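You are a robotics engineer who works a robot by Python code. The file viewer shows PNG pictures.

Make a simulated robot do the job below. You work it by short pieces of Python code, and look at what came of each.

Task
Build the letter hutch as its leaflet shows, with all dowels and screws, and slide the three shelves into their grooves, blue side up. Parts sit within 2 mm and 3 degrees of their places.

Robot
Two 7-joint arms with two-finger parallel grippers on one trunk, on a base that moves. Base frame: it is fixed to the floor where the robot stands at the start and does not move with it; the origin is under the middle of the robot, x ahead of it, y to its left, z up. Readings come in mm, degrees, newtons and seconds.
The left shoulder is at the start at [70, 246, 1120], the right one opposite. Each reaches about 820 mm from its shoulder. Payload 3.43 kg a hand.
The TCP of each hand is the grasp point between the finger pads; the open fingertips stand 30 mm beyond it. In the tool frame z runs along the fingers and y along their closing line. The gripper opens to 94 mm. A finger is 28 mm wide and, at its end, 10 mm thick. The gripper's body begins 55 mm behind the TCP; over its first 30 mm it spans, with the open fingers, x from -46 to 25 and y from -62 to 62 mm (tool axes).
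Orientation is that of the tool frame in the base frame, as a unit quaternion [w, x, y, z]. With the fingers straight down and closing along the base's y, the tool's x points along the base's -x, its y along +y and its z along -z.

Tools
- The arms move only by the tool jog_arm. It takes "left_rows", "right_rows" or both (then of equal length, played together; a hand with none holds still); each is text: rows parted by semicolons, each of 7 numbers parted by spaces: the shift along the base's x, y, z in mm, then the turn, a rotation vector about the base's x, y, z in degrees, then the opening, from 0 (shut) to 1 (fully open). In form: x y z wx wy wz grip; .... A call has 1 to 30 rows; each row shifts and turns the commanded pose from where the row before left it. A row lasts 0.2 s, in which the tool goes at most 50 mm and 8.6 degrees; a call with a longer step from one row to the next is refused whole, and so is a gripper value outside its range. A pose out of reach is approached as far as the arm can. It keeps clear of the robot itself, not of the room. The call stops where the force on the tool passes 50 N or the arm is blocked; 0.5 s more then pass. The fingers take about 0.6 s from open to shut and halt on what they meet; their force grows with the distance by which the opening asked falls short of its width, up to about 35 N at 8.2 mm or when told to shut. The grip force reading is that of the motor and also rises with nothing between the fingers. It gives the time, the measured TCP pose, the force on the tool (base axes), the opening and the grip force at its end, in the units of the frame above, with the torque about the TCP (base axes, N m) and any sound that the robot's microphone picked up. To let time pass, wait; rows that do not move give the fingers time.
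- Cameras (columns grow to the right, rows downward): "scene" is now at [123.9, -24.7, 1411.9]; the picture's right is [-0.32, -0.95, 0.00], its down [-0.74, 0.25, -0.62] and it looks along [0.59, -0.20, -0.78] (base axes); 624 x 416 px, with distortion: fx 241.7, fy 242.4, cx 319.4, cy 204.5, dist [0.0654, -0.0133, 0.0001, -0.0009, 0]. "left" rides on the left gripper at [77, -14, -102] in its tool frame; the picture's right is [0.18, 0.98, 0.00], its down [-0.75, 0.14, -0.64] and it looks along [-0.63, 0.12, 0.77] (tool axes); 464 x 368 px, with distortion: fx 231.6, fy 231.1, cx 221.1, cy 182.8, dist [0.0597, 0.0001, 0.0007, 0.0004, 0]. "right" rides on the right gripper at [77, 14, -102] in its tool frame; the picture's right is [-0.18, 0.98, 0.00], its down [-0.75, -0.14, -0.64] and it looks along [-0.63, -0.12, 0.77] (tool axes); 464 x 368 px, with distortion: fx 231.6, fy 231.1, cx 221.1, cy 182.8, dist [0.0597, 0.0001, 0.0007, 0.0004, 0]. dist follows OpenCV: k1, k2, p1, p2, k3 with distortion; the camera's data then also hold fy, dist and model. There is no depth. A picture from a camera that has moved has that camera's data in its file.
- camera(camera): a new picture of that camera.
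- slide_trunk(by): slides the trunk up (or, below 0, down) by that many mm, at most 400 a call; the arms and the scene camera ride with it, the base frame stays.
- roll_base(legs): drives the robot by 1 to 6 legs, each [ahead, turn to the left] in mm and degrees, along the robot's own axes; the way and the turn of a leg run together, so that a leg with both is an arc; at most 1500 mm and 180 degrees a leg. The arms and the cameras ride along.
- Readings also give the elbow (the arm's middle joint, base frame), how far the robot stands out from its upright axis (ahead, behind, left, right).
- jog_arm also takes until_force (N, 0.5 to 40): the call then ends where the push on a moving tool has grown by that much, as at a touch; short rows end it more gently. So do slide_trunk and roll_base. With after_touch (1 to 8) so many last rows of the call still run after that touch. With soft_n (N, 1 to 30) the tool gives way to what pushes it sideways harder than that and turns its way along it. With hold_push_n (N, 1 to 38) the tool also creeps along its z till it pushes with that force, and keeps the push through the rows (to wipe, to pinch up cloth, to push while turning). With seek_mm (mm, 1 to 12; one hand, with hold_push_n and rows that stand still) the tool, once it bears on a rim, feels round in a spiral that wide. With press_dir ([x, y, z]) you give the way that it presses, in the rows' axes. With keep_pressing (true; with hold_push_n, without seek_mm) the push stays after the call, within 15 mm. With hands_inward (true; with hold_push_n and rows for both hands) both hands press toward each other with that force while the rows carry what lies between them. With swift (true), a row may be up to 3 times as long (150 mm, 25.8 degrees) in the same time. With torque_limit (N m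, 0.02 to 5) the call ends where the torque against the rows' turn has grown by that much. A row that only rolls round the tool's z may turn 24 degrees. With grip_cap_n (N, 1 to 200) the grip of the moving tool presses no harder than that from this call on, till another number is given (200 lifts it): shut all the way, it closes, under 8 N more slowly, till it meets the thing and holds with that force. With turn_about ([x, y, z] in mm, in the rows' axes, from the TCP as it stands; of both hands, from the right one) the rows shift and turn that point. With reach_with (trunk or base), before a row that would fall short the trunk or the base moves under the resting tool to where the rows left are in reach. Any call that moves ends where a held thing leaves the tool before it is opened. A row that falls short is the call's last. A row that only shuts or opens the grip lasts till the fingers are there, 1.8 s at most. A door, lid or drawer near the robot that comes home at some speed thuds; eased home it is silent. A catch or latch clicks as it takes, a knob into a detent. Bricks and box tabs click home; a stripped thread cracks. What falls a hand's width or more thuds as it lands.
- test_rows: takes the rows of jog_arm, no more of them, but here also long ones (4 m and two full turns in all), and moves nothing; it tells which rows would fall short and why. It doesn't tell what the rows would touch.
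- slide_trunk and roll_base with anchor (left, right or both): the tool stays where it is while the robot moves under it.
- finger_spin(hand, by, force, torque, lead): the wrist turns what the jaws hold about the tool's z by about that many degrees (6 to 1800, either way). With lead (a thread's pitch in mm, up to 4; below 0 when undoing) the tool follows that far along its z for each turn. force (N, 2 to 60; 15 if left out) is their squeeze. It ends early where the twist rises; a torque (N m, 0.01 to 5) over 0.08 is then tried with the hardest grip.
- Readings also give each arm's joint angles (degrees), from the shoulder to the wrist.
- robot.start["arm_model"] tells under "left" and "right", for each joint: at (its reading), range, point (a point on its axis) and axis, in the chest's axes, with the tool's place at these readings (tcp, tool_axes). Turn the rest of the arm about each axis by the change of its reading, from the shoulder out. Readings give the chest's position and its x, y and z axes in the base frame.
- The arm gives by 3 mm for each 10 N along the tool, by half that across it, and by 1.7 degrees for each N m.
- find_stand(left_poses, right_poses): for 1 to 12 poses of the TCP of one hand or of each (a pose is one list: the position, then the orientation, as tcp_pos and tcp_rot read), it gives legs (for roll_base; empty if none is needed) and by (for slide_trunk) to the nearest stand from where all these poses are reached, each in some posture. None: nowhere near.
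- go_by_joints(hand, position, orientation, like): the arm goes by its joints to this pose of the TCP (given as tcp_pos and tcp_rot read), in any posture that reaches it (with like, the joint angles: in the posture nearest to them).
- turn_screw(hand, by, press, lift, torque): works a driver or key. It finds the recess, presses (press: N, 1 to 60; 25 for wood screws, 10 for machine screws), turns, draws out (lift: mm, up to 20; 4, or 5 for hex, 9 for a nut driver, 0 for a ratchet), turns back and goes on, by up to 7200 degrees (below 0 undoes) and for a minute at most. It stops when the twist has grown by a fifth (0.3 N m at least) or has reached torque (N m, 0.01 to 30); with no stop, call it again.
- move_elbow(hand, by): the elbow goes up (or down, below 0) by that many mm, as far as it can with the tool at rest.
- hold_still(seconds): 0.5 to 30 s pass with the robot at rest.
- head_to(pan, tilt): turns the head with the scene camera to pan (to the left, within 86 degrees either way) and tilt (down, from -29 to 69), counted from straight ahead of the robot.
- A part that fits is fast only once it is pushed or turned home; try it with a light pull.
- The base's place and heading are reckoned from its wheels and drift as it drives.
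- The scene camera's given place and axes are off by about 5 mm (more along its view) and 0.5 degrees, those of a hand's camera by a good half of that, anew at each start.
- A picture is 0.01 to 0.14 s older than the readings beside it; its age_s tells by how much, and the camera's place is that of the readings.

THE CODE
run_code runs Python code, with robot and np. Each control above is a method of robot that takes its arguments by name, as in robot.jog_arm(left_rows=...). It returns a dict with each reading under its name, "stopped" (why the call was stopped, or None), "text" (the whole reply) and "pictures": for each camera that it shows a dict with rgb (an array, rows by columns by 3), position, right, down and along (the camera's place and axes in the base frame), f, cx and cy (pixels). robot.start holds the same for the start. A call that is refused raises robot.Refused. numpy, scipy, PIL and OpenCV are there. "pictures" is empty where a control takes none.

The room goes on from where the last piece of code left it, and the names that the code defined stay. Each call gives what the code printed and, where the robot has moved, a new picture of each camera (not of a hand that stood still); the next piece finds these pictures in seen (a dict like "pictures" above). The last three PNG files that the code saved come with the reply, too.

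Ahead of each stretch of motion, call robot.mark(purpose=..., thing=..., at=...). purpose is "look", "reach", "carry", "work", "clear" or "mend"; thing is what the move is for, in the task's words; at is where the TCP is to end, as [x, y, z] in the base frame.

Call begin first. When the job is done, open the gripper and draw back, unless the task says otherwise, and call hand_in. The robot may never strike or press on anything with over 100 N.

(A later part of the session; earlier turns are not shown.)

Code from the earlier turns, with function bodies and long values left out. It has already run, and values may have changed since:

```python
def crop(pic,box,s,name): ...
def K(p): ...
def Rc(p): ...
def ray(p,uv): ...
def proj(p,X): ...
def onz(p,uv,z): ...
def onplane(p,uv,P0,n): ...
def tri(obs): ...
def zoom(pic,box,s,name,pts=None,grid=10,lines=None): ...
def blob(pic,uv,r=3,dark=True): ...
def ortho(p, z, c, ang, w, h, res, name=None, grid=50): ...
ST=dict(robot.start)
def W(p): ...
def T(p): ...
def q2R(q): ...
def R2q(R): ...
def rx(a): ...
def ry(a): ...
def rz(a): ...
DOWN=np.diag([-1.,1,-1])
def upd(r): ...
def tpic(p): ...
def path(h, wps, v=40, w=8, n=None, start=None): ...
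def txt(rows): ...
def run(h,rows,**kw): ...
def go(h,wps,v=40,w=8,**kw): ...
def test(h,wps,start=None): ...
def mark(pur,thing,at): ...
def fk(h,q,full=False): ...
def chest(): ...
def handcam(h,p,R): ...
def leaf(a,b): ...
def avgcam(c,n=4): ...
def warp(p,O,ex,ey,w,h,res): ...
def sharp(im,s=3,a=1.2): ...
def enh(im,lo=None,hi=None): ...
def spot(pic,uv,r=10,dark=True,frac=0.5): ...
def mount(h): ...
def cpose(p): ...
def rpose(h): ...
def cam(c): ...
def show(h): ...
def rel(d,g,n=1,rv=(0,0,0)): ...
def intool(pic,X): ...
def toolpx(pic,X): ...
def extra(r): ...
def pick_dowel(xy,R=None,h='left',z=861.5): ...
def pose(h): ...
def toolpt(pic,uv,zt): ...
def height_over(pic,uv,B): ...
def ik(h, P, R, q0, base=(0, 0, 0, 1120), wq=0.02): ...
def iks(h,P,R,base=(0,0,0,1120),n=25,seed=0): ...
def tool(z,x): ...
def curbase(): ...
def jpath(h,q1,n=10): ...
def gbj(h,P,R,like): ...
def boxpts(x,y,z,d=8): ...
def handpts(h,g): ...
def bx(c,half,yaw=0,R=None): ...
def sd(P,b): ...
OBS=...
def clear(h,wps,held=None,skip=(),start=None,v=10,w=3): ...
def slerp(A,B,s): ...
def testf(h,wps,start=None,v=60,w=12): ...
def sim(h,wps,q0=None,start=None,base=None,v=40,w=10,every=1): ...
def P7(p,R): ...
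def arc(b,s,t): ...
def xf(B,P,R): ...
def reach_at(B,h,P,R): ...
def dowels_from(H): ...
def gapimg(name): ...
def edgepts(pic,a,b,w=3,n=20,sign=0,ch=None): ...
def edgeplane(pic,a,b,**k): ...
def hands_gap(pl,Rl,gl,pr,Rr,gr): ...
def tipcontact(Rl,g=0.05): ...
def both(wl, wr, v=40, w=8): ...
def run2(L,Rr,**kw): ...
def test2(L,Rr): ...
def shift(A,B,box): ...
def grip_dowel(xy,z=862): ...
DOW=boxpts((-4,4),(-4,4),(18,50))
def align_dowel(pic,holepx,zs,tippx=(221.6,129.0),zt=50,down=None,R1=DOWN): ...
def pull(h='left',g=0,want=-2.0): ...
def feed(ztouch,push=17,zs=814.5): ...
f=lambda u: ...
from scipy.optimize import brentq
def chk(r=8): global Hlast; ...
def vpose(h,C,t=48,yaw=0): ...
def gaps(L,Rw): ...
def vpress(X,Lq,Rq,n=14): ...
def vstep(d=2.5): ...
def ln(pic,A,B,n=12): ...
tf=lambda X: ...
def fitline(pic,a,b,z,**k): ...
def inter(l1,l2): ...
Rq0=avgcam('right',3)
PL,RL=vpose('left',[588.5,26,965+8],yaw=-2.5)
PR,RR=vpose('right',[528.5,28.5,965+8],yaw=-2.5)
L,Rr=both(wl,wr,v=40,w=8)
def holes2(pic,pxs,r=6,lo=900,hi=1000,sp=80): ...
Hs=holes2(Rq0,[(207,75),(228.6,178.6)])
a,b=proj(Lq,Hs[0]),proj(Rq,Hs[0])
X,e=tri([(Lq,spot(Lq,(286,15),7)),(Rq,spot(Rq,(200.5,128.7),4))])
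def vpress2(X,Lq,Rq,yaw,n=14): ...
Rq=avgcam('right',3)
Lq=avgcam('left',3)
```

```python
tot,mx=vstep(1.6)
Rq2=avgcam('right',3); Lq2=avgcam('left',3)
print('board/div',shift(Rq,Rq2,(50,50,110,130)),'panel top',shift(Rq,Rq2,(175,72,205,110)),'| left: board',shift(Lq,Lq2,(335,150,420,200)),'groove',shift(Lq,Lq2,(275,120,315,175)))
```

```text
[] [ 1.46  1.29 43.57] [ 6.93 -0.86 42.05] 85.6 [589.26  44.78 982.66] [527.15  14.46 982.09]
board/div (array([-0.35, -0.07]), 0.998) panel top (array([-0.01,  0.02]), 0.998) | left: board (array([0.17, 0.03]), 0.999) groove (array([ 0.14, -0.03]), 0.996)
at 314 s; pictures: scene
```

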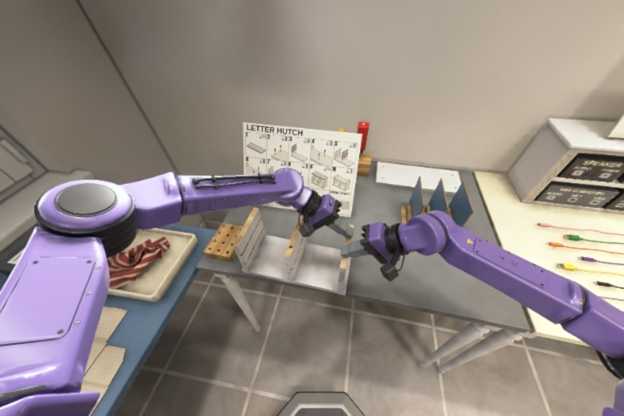

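```python
print(ST['text'])
print(robot.start['arm_model']['left']); print(curbase())
```

```text
t: 314.4
left_tcp_pos: [566.4, -169.0, 982.8]
left_tcp_rot: [-0.073, 0.186, 0.888, -0.414]
left_force: [2.7, 1.4, 44.0]
left_mean force: [1.83, 0.68, 43.57]
left_wrist_torque: [-0.64, 0.35, -0.14]
left_opening: 0.0
left_grasp_force: 24.9
left_joint angles: [97.1, 21.0, 63.1, 80.8, -11.3, -49.3, 22.0]
left_elbow: [475.3, 234.8, 1224.0]
right_tcp_pos: [497.7, -175.7, 983.1]
right_tcp_rot: [0.094, 0.18, 0.888, 0.412]
right_force: [5.5, -3.6, 41.3]
right_mean force: [6.16, -3.29, 42.05]
right_wrist_torque: [0.78, -0.1, -0.1]
right_opening: 0.0
right_grasp_force: 26.2
right_joint angles: [43.6, 57.4, 122.7, 120.6, 72.2, 56.7, -134.5]
right_elbow: [188.3, -526.4, 1088.7]
left joints allow a turn about the tool's z of: [230.0, -190.0]
right joints allow a turn about the tool's z of: [310.0, -40.0]
trunk travel left (down, up): [-786.0, 54.0]
robot x, y, heading: [73.0, -19.6, -10.3]
stands out: [600.0, 272.0, 405.0, 551.0]
chest position: [66.8, -18.7, 1205.8]
chest axes: [[0.9838, -0.1791, 0.007], [0.1791, 0.9838, -0.001], [-0.0067, 0.0023, 1.0]]
head pan, tilt: [0.0, 48.0]
{'at': [164.27, 2.86, -13.38, 101.94, 21.38, -73.12, 6.22], 'range': [[-66.0, 170.0], [-23.0, 147.0], [-147.0, 147.0], [2.0, 144.0], [-164.0, 164.0], [-164.0, 164.0], [-172.0, 172.0]], 'point': [[69.9, 177.1, 0.1], [69.9, 246.3, 0.1], [93.4, 250.6, 83.6], [175.9, 267.6, 270.3], [281.2, 293.5, 246.5], [476.2, 342.6, 140.1], [476.2, 342.6, 85.1]], 'axis': [[0.0, -1.0, 0.0], [-0.9626, 0.0, 0.271], [-0.2706, -0.0499, -0.9614], [-0.2359, 0.9716, 0.016], [-0.8572, -0.2158, 0.4676], [-0.094, -0.8609, 0.5], [-0.0003, -0.0001, 1.0]], 'slides': [False, False, False, False, False, False, False], 'tcp': [476.2, 342.6, -49.9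], 'tool_axes': [[-1.0, -0.0001, -0.0003], [-0.0001, 1.0, 0.0001], [0.0003, 0.0001, -1.0]]}
(np.float64(69.0646531465102), np.float64(6.481025054128388), np.float64(10.68234141617178), np.float64(1205.8))
at 314 s; pictures: none, as the robot has not moved
```

```python
OBS['sideR']=bx([559,29,885],[69.5,7,70.5],-2.5); OBS.pop('p3',None)
mark('reach','dowel for the divider',[576,458.5,885])
sl=(pose('left')[0]+[0,4,30],pose('left')[1])
wl=[([585,200,1035],slerp(RL,DOWN,.5),.1),([578,410,1020],DOWN,.2),([576,455,955],DOWN,.2),([576,458.5,886],DOWN,.2,35)]
wr=[([520,-90,1040],slerp(RR,DOWN,.4),0),([500,-200,1050],slerp(RR,DOWN,.9),0),([495,-225,1050],DOWN,0),([495,-230,1050],DOWN,0)]
clear('left',wl,start=sl)
run2(rel([0,4,48],0,2),rel([0,-4,48],0,2))
L,Rr=both(wl,wr,v=48,w=8.5); t=test2(L,Rr); print(t,len(L))
if 'every row' in t:
    run2(L,Rr); show('left'); show('right'); L39=avgcam('left',3); zoom(L39,(140,60,320,240),5,'a.png',pts=proj(L39,np.array([[576,458.5,844.5],[636,426,844.5]])))
```

```text
clear ('hand', 'sideR') (np.float64(29.4), [589.0, 58.0, 1014.0])
   clear ('hand', 'sideL') (np.float64(38.2), [581.0, 315.0, 1027.0])
   clear ('hand', 'block') (np.float64(11.0), [576.0, 459.0, 886.0])
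every row is in reach 13
left pos [577.83 459.58 886.69] read [578.63 459.59 886.4 ] z [-0.003, 0.006, -1.0] y [0.0, 1.0, 0.006] F [1.05 0.62 0.4 ] Tq [ 0.   -0.04  0.02] open 19.1 0.1 
   j [110.0, 37.7, 31.7, 74.6, -40.0, -62.8, 23.9] elb [ 296.91  463.81 1261.7 ] stop None
right pos [ 495.67 -229.3  1049.29] read [ 496.64 -229.25 1050.  ] z [0.0, -0.002, -1.0] y [0.003, 1.0, -0.002] F [-0.41 -0.05  0.5 ] Tq [-0.02 -0.03  0.04] open 0.0 26.8 
   j [70.8, 85.5, 116.5, 132.8, 53.5, 118.9, -162.2] elb [ 294.85 -494.37 1202.  ] stop None
at 321 s; pictures: scene, right, left, a.png
```

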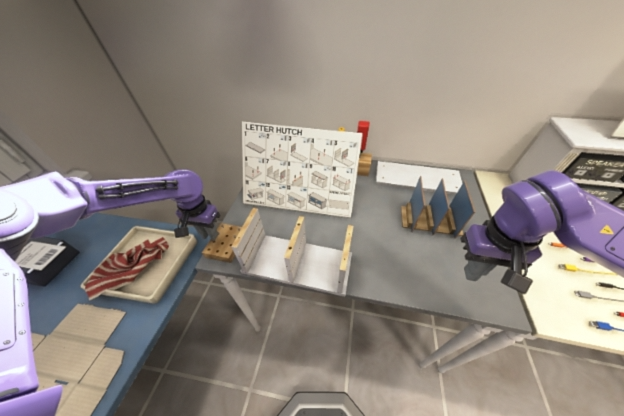

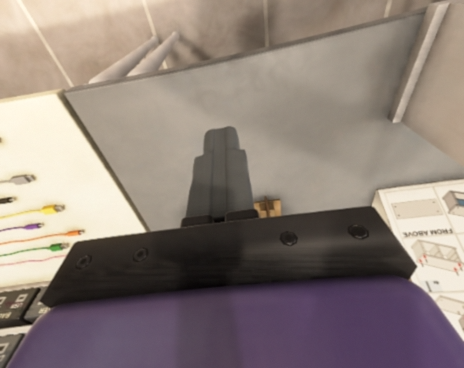

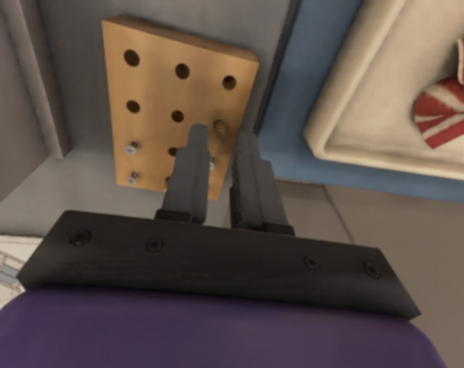

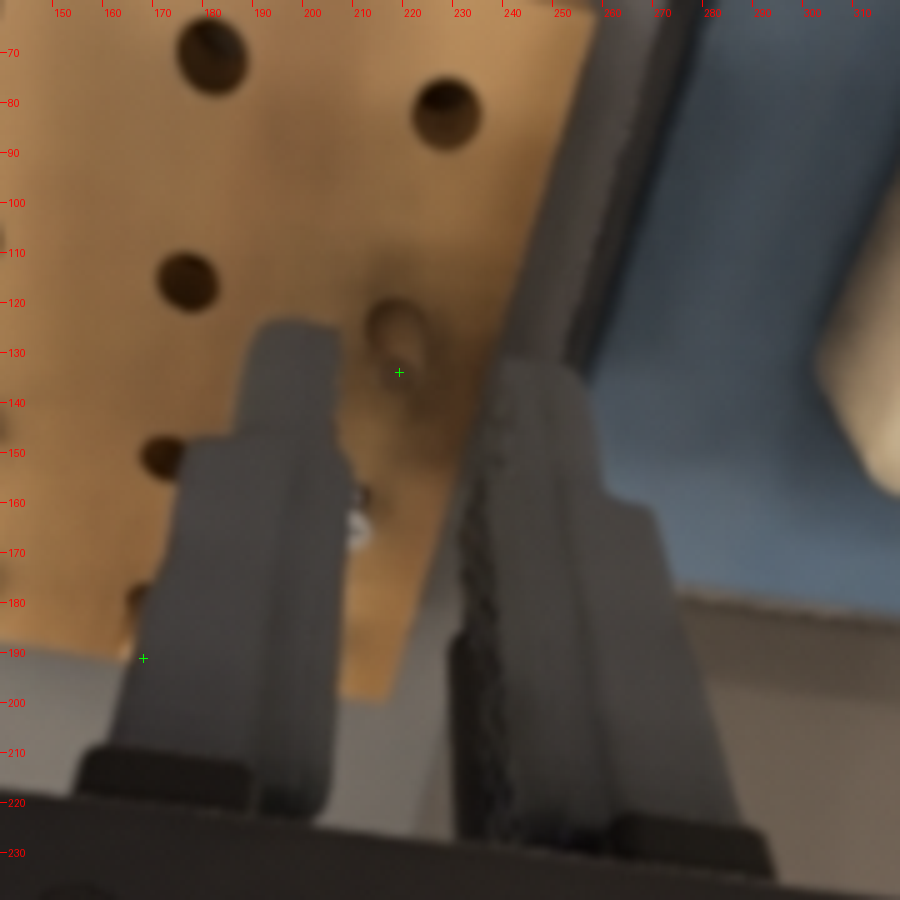

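```python
D=onz(L39,(218.8,125.3),830); print(D,onz(L39,(219.6,134.5),844.5))
print('holes',onz(L39,[spot(L39,a,9) for a in [(132,58),(182,71),(229,82),(133,106),(177,116)]],830))
print('screws',onz(L39,[(131,149.5),(131.5,180),(209.5,165.5)],839))
p,Rg=grip_dowel(D[:2],862.5)
run('left',rel([0,0,0],0,3)); zg=pose('left')[0][2]; print(zg,ST['left_opening'])
```

```text
[576.62 458.16 830.  ] [576.3  458.69 844.5 ]
holes [[543.41 398.36 830.  ]
 [544.73 428.78 830.  ]
 [545.87 459.18 830.  ]
 [573.8  397.14 830.  ]
 [575.1  427.6  830.  ]]
screws [[603.64 396.55 839.  ]
 [633.79 395.15 839.  ]
 [607.52 456.25 839.  ]]
corr [ -1.2   -1.42 -24.19]
gripped at [576.79 456.57 868.44] 6.4 [ 0.59  0.98 15.1 ]
868.4093000928672 6.4
at 322 s; pictures: scene, left
```

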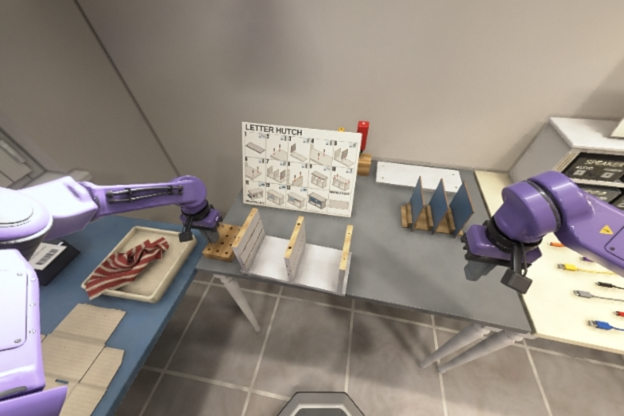

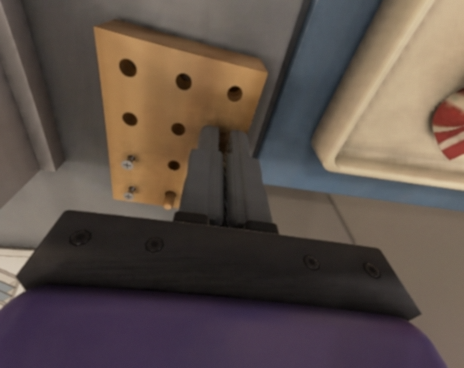

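```python
mark('mend','dowel: take it deeper',[576.6,458,862.5])
run('left',rel([0,0.8,0],.14,2)); print(pose('left')[0],T(ST['left_force']),ST['left_opening'])
run('left',rel([0,0,0],0,2)); p,_=pose('left'); zg=p[2]; print(p,T(ST['left_force']),ST['left_opening'])
Hd=np.array([[525.6,176,955.5],[605,174,955.5]])
s=cam('scene'); ortho(s,956,(560,175),0,420,220,0.4,'c.png',grid=20)
```

```text
[574.92 458.89 862.18] [-0.37 -0.14 -0.5 ] 13.1
[575.04 459.1  862.07] [-0.7  0.7  0.2] 6.1
at 325 s; pictures: scene, left, c.png
```

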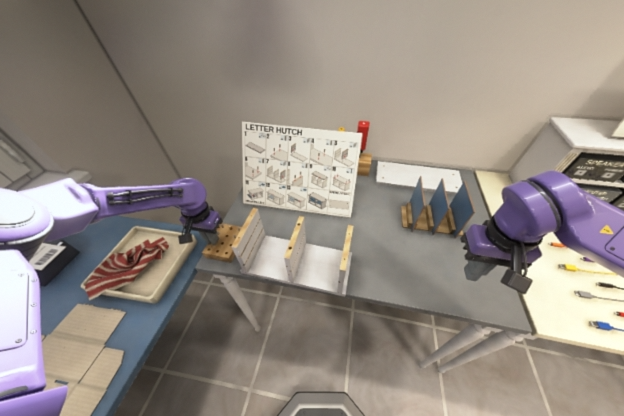

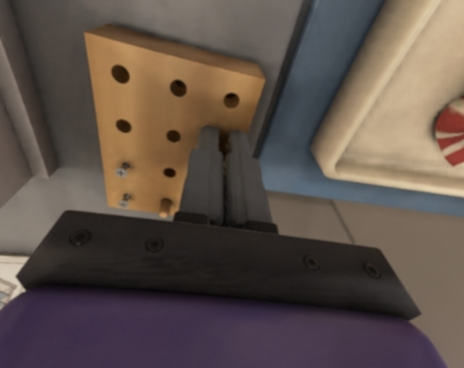

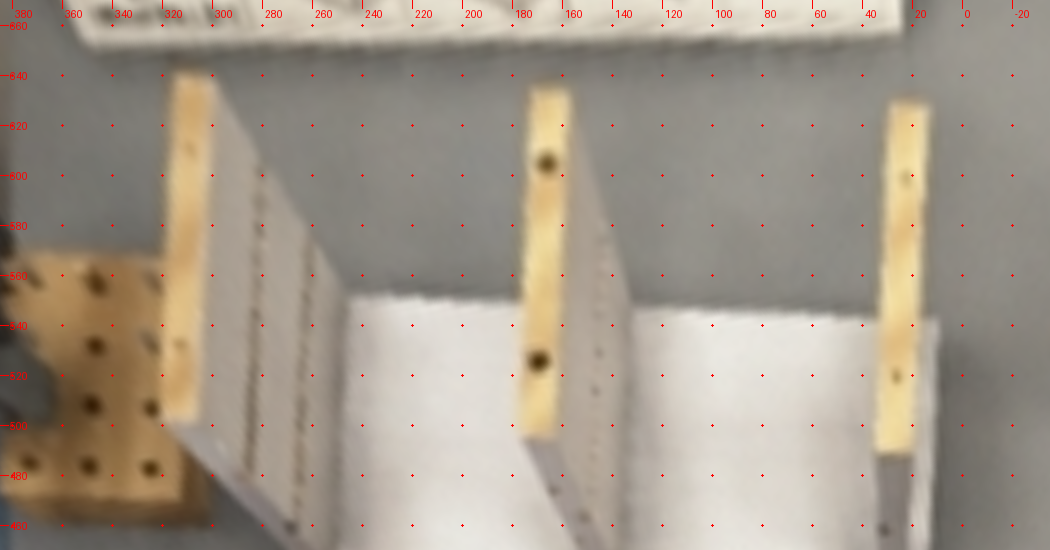

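```python
mark('carry','dowel for the divider',[525.5,174.5,1022])
p,_=pose('left')
wl=[(p+[0,0,28],DOWN,0,28),([570,448,985],DOWN,0),([555,385,1035],DOWN,0),([530,215,1035],DOWN,0),([525.5,174.5,1022],DOWN,0,25)]
clear('left',wl,held=DOW,skip=('block',)); t=testf('left',wl); print(t)
if 'every row' in t:
    go('left',wl,v=48); show('left'); L40=avgcam('left',4); zoom(L40,(180,90,270,170),10,'a.png')
```

```text
clear ('held', 'table') (np.float64(22.4), [575.0, 459.0, 871.0])
   clear ('held', 'blue') (np.float64(27.9), [575.0, 459.0, 871.0])
   clear ('held', 'sideL') (np.float64(29.5), [547.0, 328.0, 1035.0])
   clear ('held', 'div') (np.float64(16.5), [526.0, 174.0, 1022.0])
   clear ('hand', 'div') (np.float64(36.5), [526.0, 174.0, 1022.0])
every row is in reach
left pos [ 525.55  173.77 1022.67] read [ 526.03  173.86 1022.7 ] z [0.002, -0.0, -1.0] y [-0.0, 1.0, -0.0] F [-1.08  0.02 -0.1 ] Tq [-0.02 -0.04 -0.01] open 6.1 35.0 
   j [135.1, 14.4, 39.7, 103.4, -28.7, -63.9, 60.6] elb [ 302.78  352.52 1390.8 ] stop None
at 328 s; pictures: scene, left, a.png
```

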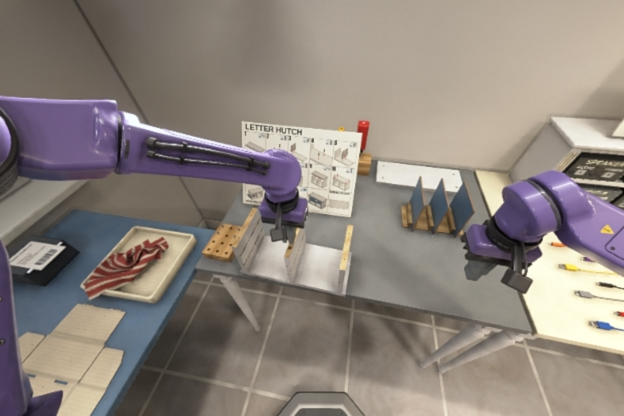

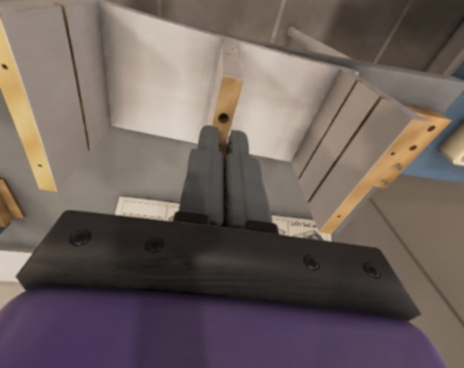

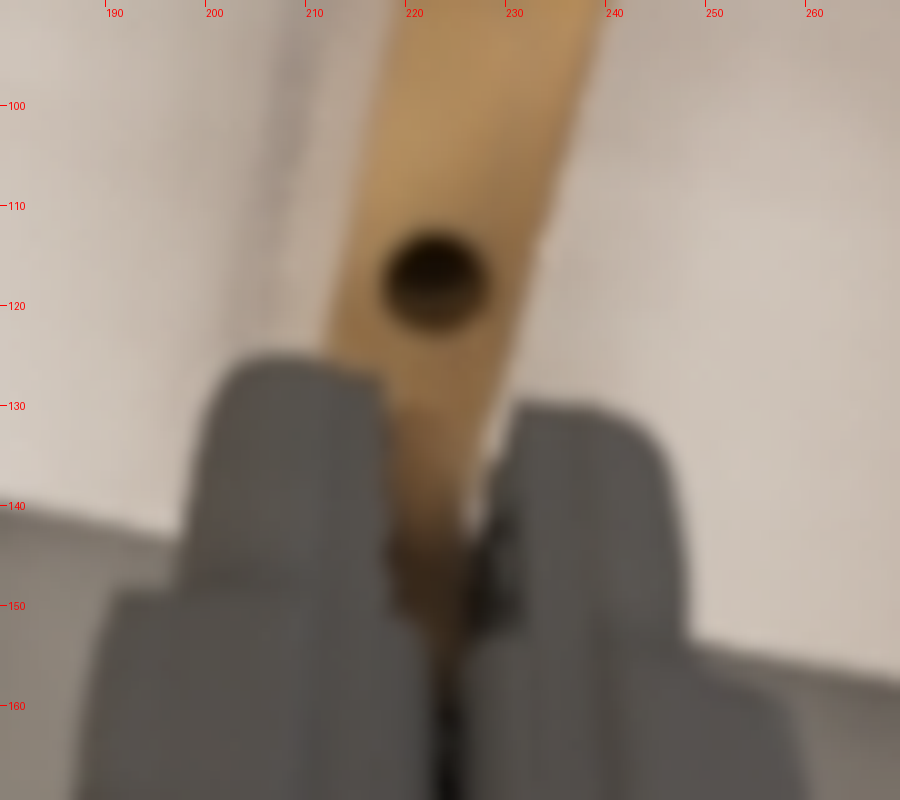

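```python
mark('work','dowel into the front hole of the divider',[524,176,990])
TIP=(221.0,134.2); ZT=zg-813.9; print(toolpt(L40,TIP,ZT))
hole=align_dowel(L40,spot(L40,(223,117.5),8),955.5,tippx=TIP,zt=ZT)
q=avgcam('left',4); zoom(q,(190,100,260,160),12,'a.png',pts=[TIP]); show('left')
```

```text
[-1.98  0.33 48.17]
hole [523.1  174.86 955.47] offset [ -4.05   0.87 -19.01]
left pos [ 521.93  175.4  1007.62] read [ 522.16  175.59 1008.2 ] z [0.001, -0.002, -1.0] y [-0.0, 1.0, -0.002] F [ 0.65 -0.29 -0.4 ] Tq [ 0.   -0.03  0.02] open 6.1 34.8 
   j [133.4, 14.7, 39.5, 104.4, -31.5, -62.0, 61.7] elb [ 308.43  357.05 1386.5 ] stop None
at 329 s; pictures: scene, left, a.png
```

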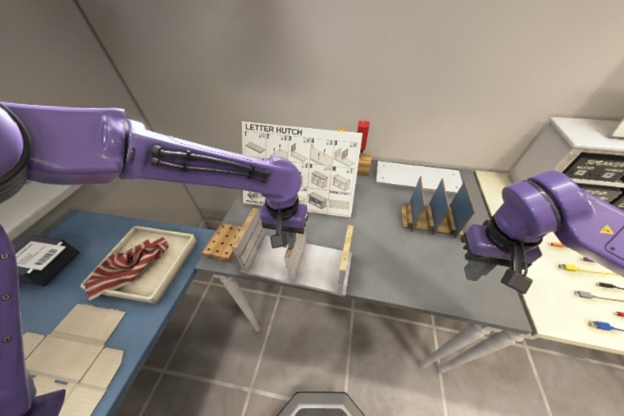

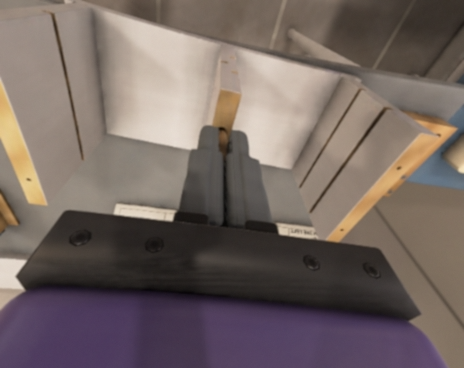

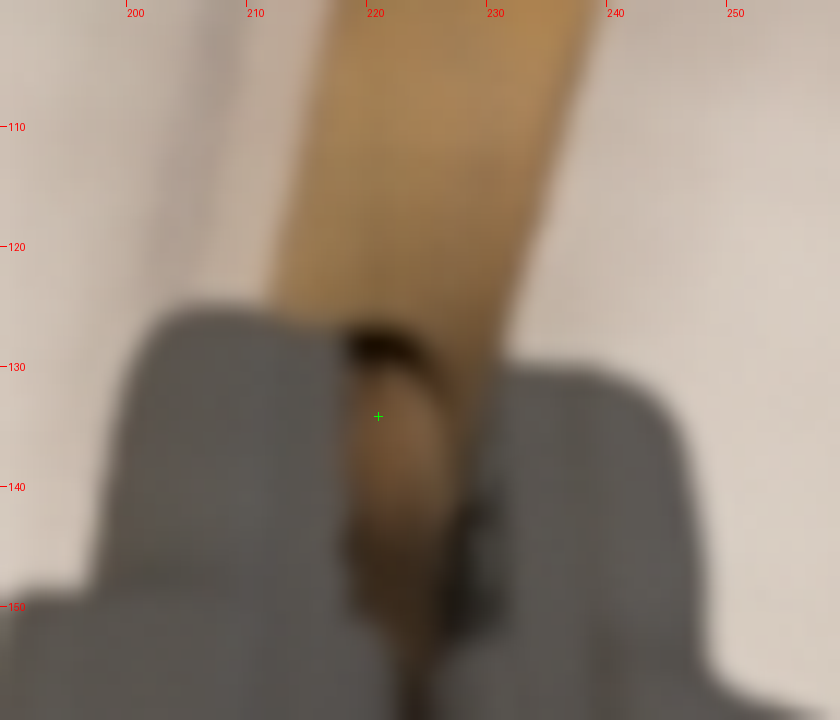

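```python
TIP=(221.5,134.6); pz=pose('left')[0][2]
d=toolpt(q,(220.7,131.7),pz-955.5)-toolpt(q,TIP,ZT); print(d)
run('left',rel([-d[0]*.8,d[1]*.85,-2],0,1))
r=run('left',rel([0,0,-14],0,6),until_force=6); p,R=pose('left'); print('stop at',p,'depth',955.5+ZT-p[2],T(r['left_force']))
```

```text
[ 0.12 -0.61  3.95]
STOP stopped in row 6 (left hand): the force on the tool changed by as much as was asked; the commanded pose now lies on the row's line, as far along as the tool got
stop at [522.36 175.41 996.76] depth 6.902830074130748 [ 0.23  0.52 -1.4 ]
at 331 s; pictures: scene, left
```

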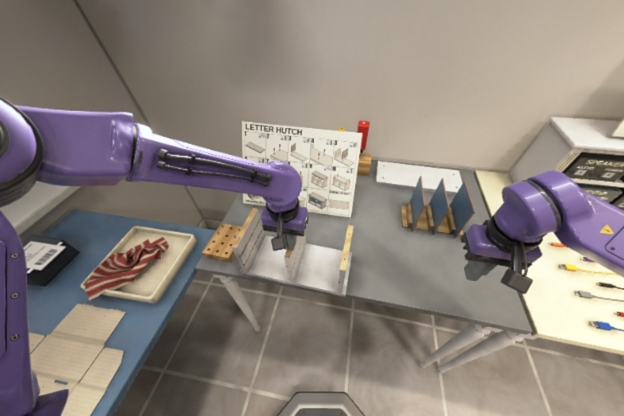

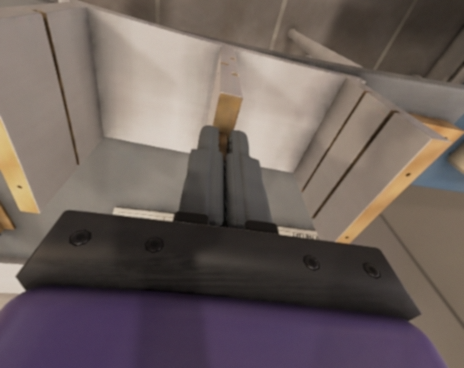

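```python
r=run('left',rel([0,0,0],0,8),hold_push_n=24); show('left'); F=T(r['left_force'])[2]
run('left',rel([0,0,F*0.45],.16,1)+rel([0,0,0],.16,1)+rel([0,0,24],.16,1)); show('left')
q=avgcam('left',4); zoom(q,(190,100,260,170),12,'a.png')
```

```text
left pos [523.17 175.48 992.25] read [523.37 176.05 993.2 ] z [0.01, 0.0, -1.0] y [0.0, 1.0, 0.0] F [-0.18  4.11 20.7 ] Tq [ 0.13 -0.   -0.01] open 6.1 34.6 
   j [131.9, 13.2, 38.2, 104.1, -33.4, -58.9, 61.3] elb [ 313.95  353.27 1378.7 ] stop None
left pos [ 521.67  174.16 1015.41] read [ 521.71  174.24 1015.4 ] z [-0.003, -0.003, -1.0] y [-0.002, 1.0, -0.003] F [-0.24 -0.2  -0.5 ] Tq [ 0.    0.   -0.02] open 15.4 0.0 
   j [134.7, 14.1, 39.2, 104.1, -29.2, -62.7, 60.7] elb [ 304.61  353.33 1390.5 ] stop None
at 334 s; pictures: scene, left, a.png
```

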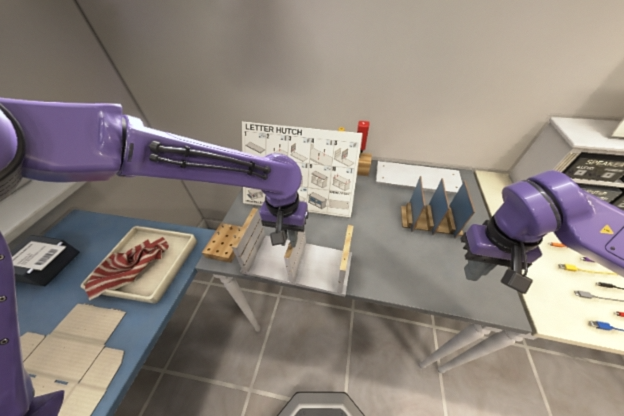

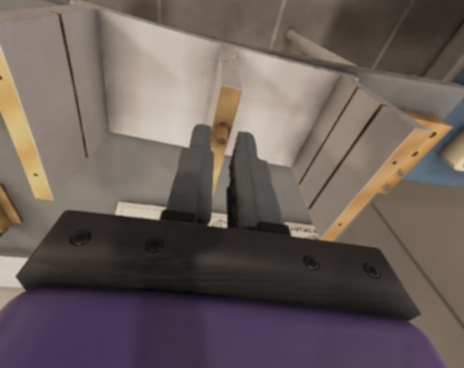

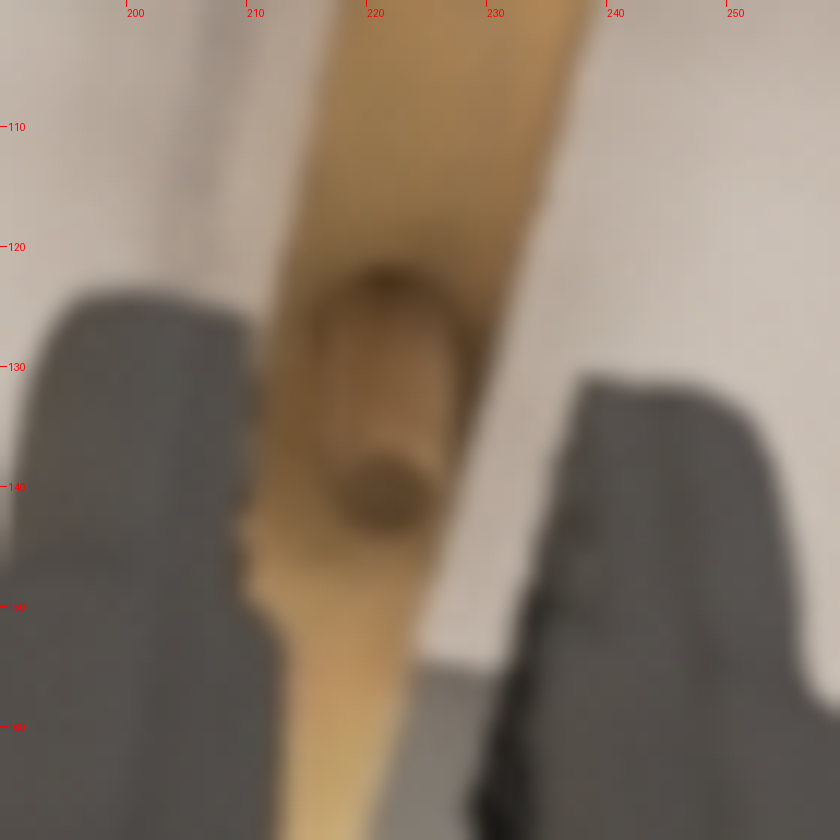

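```python
B=onz(q,(221.8,126.8),955.5); Tp=height_over(q,(221.5,140.7),B); print(B,Tp)
def tip_press(B,ztop,off=5.8):
    p=q['tcp'][0]
    run('left',rel(np.array([B[0]-p[0],B[1]+off-p[1],ztop+33.5-p[2]]),0,2)+rel([0,0,0],0,1))
    r=run('left',rel([0,0,0],0,13),hold_push_n=38); print(extra(r),T(r['left_force']),pose('left')[0])
def step(h='left',d=2.0,dx=0):
    r=run(h,rel([dx,0,-d],0,1)+rel([0,0,0],0,4)); F=T(r[h+'_mean force']); print(F,pose(h)[0],extra(r)); return F[2]
tip_press(B,Tp[2])
```

```text
[523.4  174.86 955.5 ] [523.44 174.65 976.48]
[] [-1.63  5.91 37.2 ] [524.26 180.89 998.53]
at 338 s; pictures: scene, right, left
```

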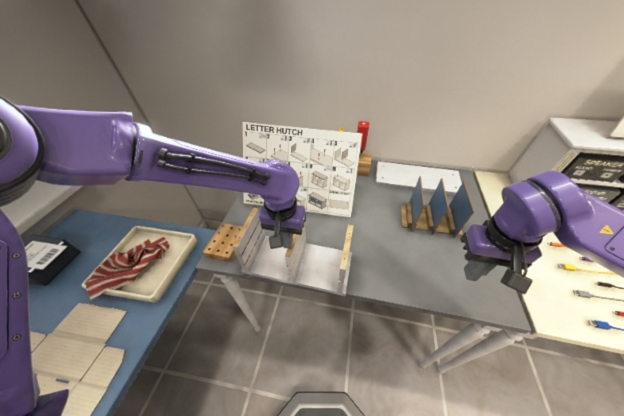

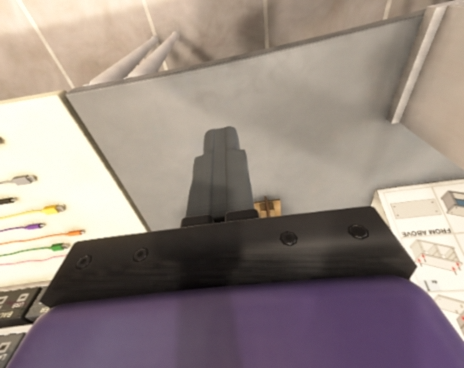

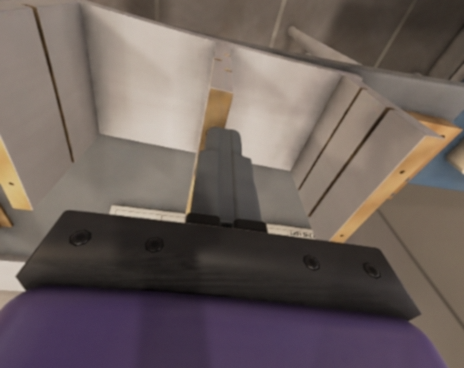

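```python
q0=avgcam('left',2)
for i in range(6):
    F=step('left',2.5 if i<2 else 2.0)
    q1=avgcam('left',2); print('   shift',shift(q0,q1,(5,120,45,210))); q0=q1
    if F>44: break
```

```text
[-1.18  5.95 38.9 ] [523.71 181.1  996.27] []
   shift (array([-1.17,  1.19]), 0.998)
[-1.15  4.26 41.2 ] [524.36 181.2  995.38] []
   shift (array([-0.79,  0.39]), 0.998)
[-1.81  6.4  44.64] [524.79 181.62 993.96] []
   shift (array([-0.79,  0.89]), 0.999)
at 341 s; pictures: scene, left
```

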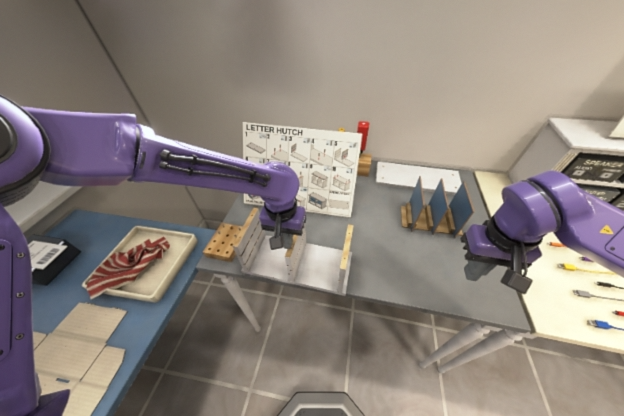

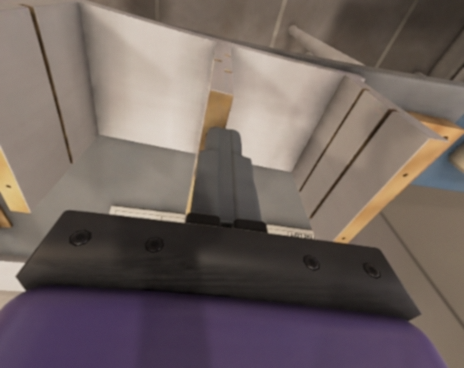

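```python
F=step('left',1.3); q1=avgcam('left',2); print('   shift',shift(q0,q1,(5,120,45,210)),shift(q0,q1,(380,150,430,210)))
mark('clear','dowel',[524,181,1030])
run('left',rel([0,0,F*0.45+34],0,2)[:1]+rel([0,0,(F*0.45+34)/2],.2,1)); show('left')
q=avgcam('left',4); zoom(q,(180,90,260,170),12,'a.png')
```

```text
[-1.4   5.43 46.9 ] [524.78 181.73 993.96] []
   shift (array([ 0.14, -0.22]), 0.999) (array([0.27, 0.25]), 0.999)
left pos [ 523.97  181.26 1030.01] read [ 524.68  180.73 1029.6 ] z [-0.001, -0.0, -1.0] y [-0.0, 1.0, -0.0] F [-0.24  0.34 -0.1 ] Tq [-0.   -0.02  0.03] open 19.1 0.1 
   j [136.7, 15.2, 39.0, 104.1, -27.5, -64.5, 59.7] elb [ 295.76  356.57 1393.7 ] stop None
at 344 s; pictures: scene, right, left, a.png
```

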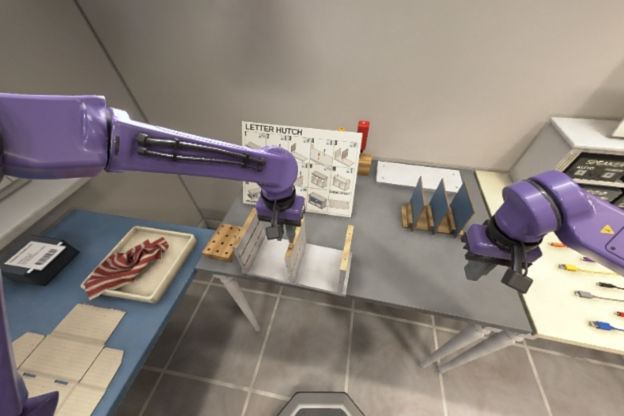

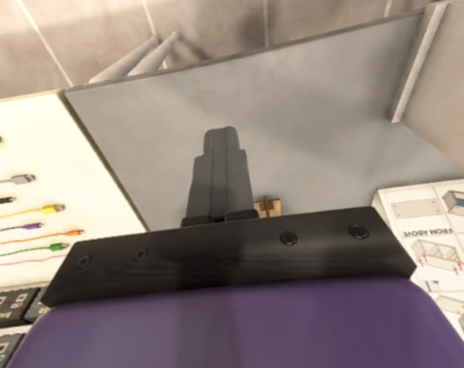

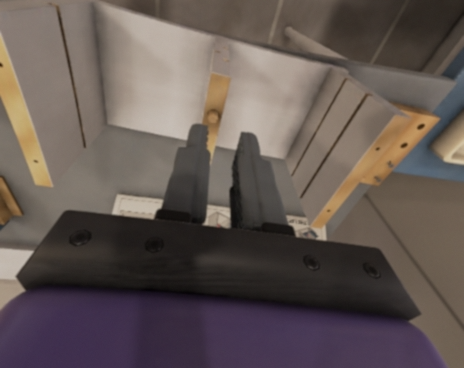

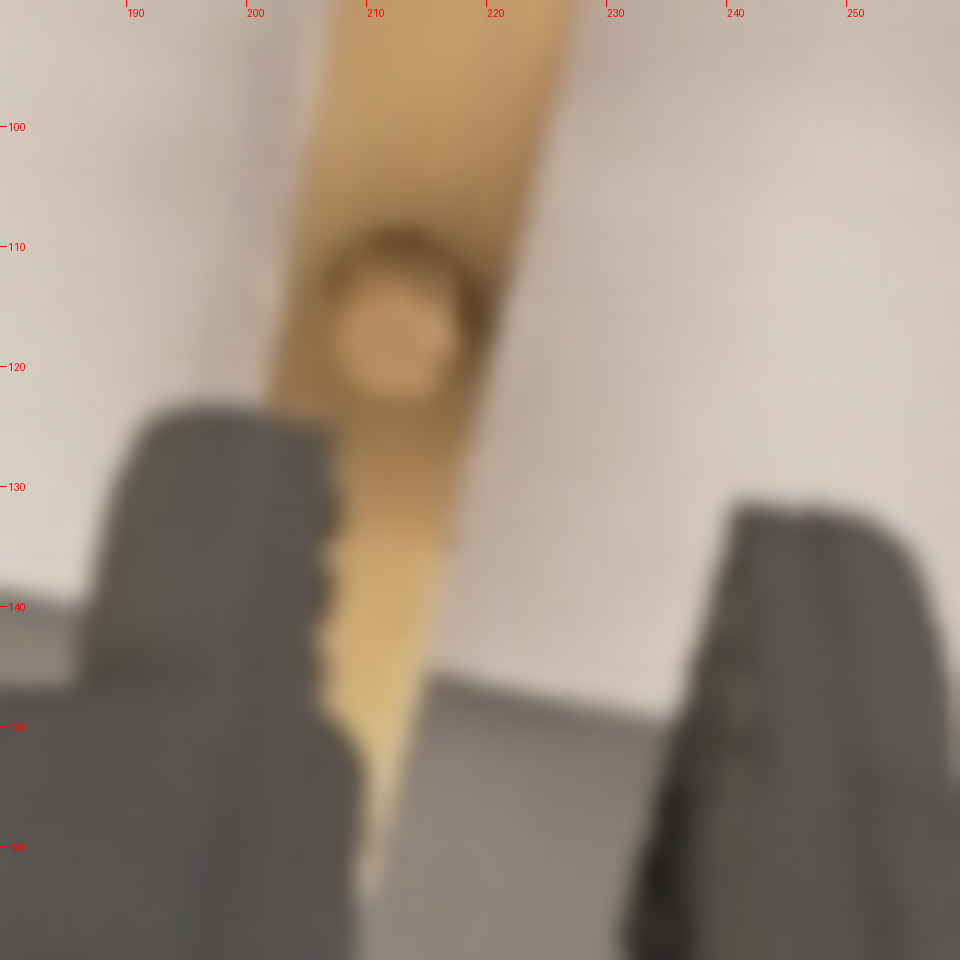

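```python
mark('reach','last dowel',[635.5,425.3,886])
wl=[([590,330,1035],DOWN,.2),([628,420,1005],DOWN,.2),([635,425.3,940],DOWN,.2),([635.5,425.3,886],DOWN,.2,30)]
clear('left',wl); t=testf('left',wl); print(t)
if 'every row' in t:
    go('left',wl,v=48); show('left'); L41=avgcam('left',4); zoom(L41,(140,60,320,200),5,'a.png',pts=proj(L41,np.array([[635.5,425.3,844.5]])))
```

```text
clear ('hand', 'block') (np.float64(11.0), [636.0, 425.0, 886.0])
   clear ('hand', 'sideL') (np.float64(38.3), [636.0, 425.0, 886.0])
every row is in reach
left pos [635.04 424.17 884.73] read [634.97 424.44 885.  ] z [0.001, 0.0, -1.0] y [-0.001, 1.0, 0.0] F [ 0.59 -0.42 -0.2 ] Tq [ 0.02  0.03 -0.01] open 19.1 0.0 
   j [102.9, 25.2, 33.4, 58.2, -28.7, -67.1, 21.4] elb [ 340.09  416.33 1239.1 ] stop None
at 346 s; pictures: scene, left, a.png
```

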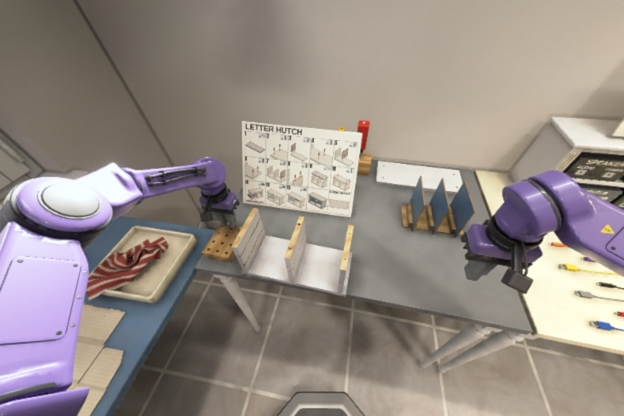

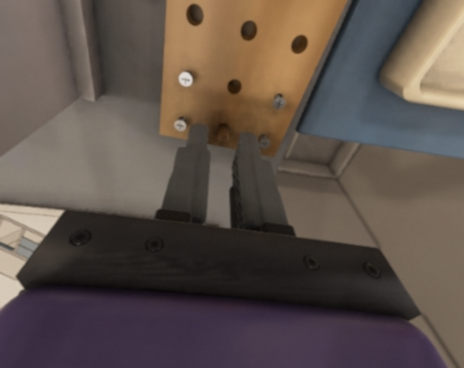

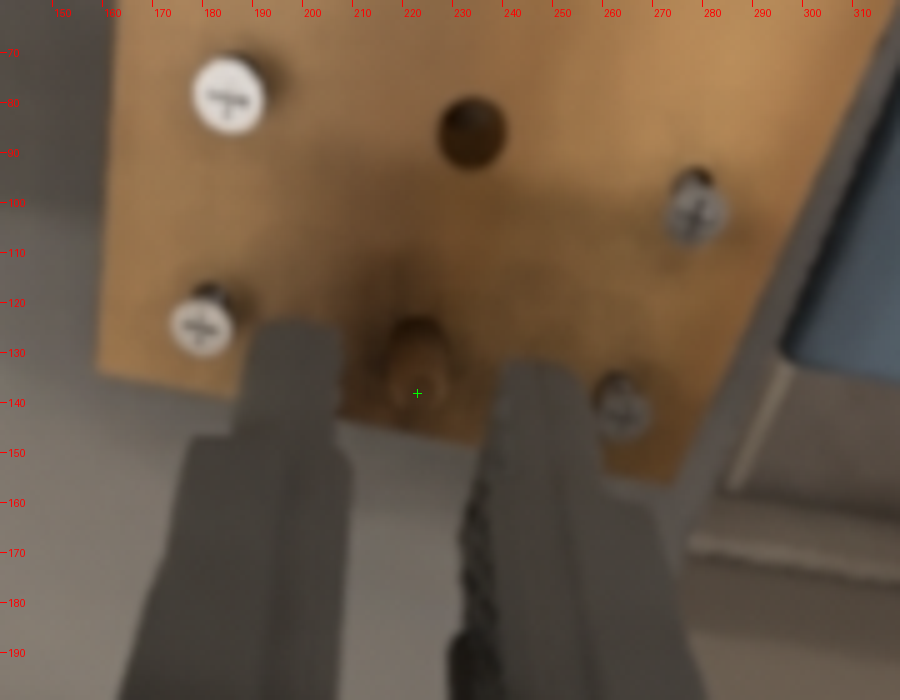

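```python
spx=[(185.3,78.6),(180,125),(278.5,102),(263.8,141.5)]
for z in (836,838,840,842,844):
    S=onz(L41,spx,z); print(z,S[:,:2].round(1).tolist(),np.linalg.norm(S[0]-S[2]).round(1),np.linalg.norm(S[1]-S[3]).round(1),np.linalg.norm(S[0]-S[1]).round(1),np.linalg.norm(S[2]-S[3]).round(1))
print('holes',onz(L41,[spot(L41,a,10) for a in [(195,14),(248,30),(299,44),(234,86)]],830))
D=onz(L41,(222.8,128.5),830); print(D)
p,_=pose('left'); d=np.array([D[0]+0.3,D[1],862.5])-p
run('left',rel(d,0.17,1)+rel([0,0,0],0.17,1)+rel([0,0,0],0,2)); p,_=pose('left'); zg=p[2]; print(p,ST['left_opening'],T(ST['left_force']))
if ST['left_opening']>4 and zg<865:
    mark('carry','dowel for the divider',[603,171.3,1022])
    wl=[(p+[0,0,28],DOWN,0,28),([632,422,985],DOWN,0),([622,375,1035],DOWN,0),([606,212,1035],DOWN,0),([603.3,171.3,1022],DOWN,0,25)]
    clear('left',wl,held=DOW,skip=('block',)); t=testf('left',wl); print(t)
    if 'every row' in t:
        go('left',wl,v=48); show('left'); L42=avgcam('left',4); zoom(L42,(180,90,270,170),10,'a.png')
```

```text
836 [[604.6, 395.9], [635.7, 394.8], [607.7, 456.7], [637.4, 456.3]] 60.9 61.5 31.1 29.7
838 [[604.0, 396.1], [634.6, 395.0], [607.1, 456.1], [636.3, 455.7]] 60.1 60.7 30.7 29.3
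840 [[603.3, 396.3], [633.6, 395.2], [606.4, 455.5], [635.3, 455.0]] 59.3 59.8 30.3 28.9
842 [[602.7, 396.5], [632.6, 395.4], [605.7, 454.8], [634.2, 454.4]] 58.4 59.0 29.9 28.5
844 [[602.1, 396.7], [631.5, 395.6], [605.1, 454.2], [633.2, 453.8]] 57.6 58.2 29.5 28.1
holes [[573.55 397.5  830.  ]
 [574.79 427.99 830.  ]
 [575.95 458.4  830.  ]
 [605.34 426.66 830.  ]]
[635.65 425.3  830.  ]
[635.71 426.76 862.26] 6.1 [0.11 1.11 0.7 ]
   clear ('hand', 'sideL') (np.float64(39.3), [635.0, 426.0, 900.0])
   clear ('held', 'table') (np.float64(22.6), [636.0, 427.0, 872.0])
   clear ('held', 'sideL') (np.float64(29.5), [617.0, 327.0, 1035.0])
   clear ('held', 'div') (np.float64(16.5), [603.0, 171.0, 1022.0])
   clear ('hand', 'div') (np.float64(36.5), [603.0, 171.0, 1022.0])
every row is in reach
left pos [ 604.31  170.34 1022.74] read [ 604.83  170.05 1023.8 ] z [0.001, -0.005, -1.0] y [-0.001, 1.0, -0.005] F [-0.86 -0.55 -0.1 ] Tq [ 0.03 -0.01 -0.01] open 6.1 35.2 
   j [125.7, 6.1, 38.8, 81.4, -20.4, -70.3, 52.6] elb [ 339.81  316.61 1357.5 ] stop None
at 351 s; pictures: scene, left, a.png
```

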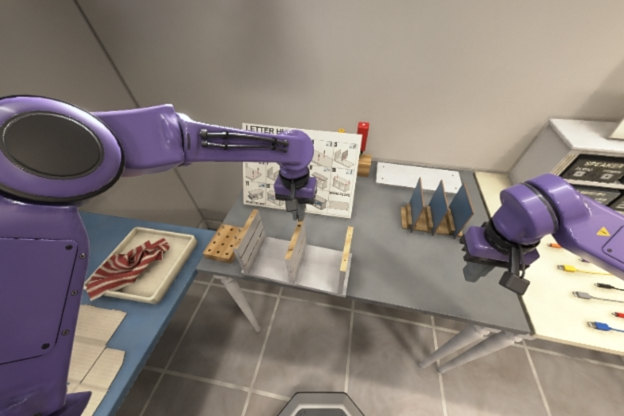

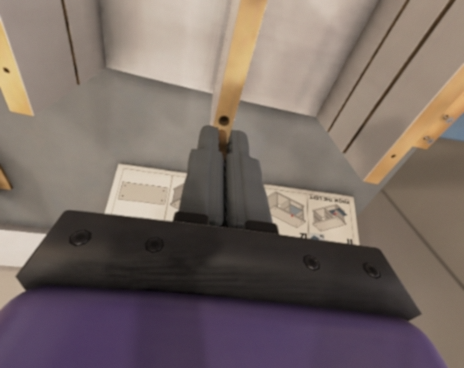

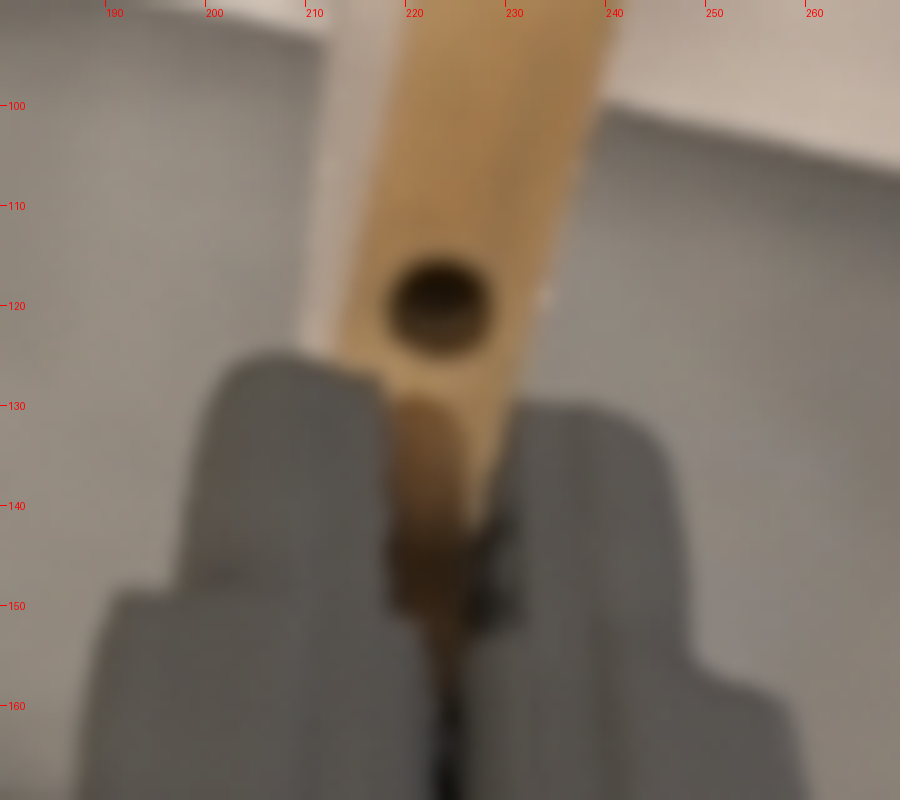

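```python
SCREWS=onz(L41,spx,839)
mark('work','dowel into the rear hole of the divider',[603,171.5,994])
TIP=(221.0,133.4); ZT=zg-813.9; print(toolpt(L42,TIP,ZT))
hole=align_dowel(L42,spot(L42,(223.6,120),8),955.5,tippx=TIP,zt=ZT)
q=avgcam('left',4); zoom(q,(190,100,260,160),12,'a.png',pts=[TIP]); show('left')
```

```text
[-1.46  0.24 48.36]
hole [603.62 172.21 954.44] offset [ -1.67   1.58 -18.88]
left pos [ 602.1   170.27 1006.56] read [ 602.42  170.19 1007.6 ] z [-0.002, 0.005, -1.0] y [-0.001, 1.0, 0.005] F [ 0.09 -0.5   0.1 ] Tq [ 0.    0.   -0.01] open 6.1 35.4 
   j [124.6, 5.4, 37.8, 81.8, -21.6, -68.3, 52.5] elb [ 345.69  316.08 1355.2 ] stop None
at 352 s; pictures: scene, left, a.png
```

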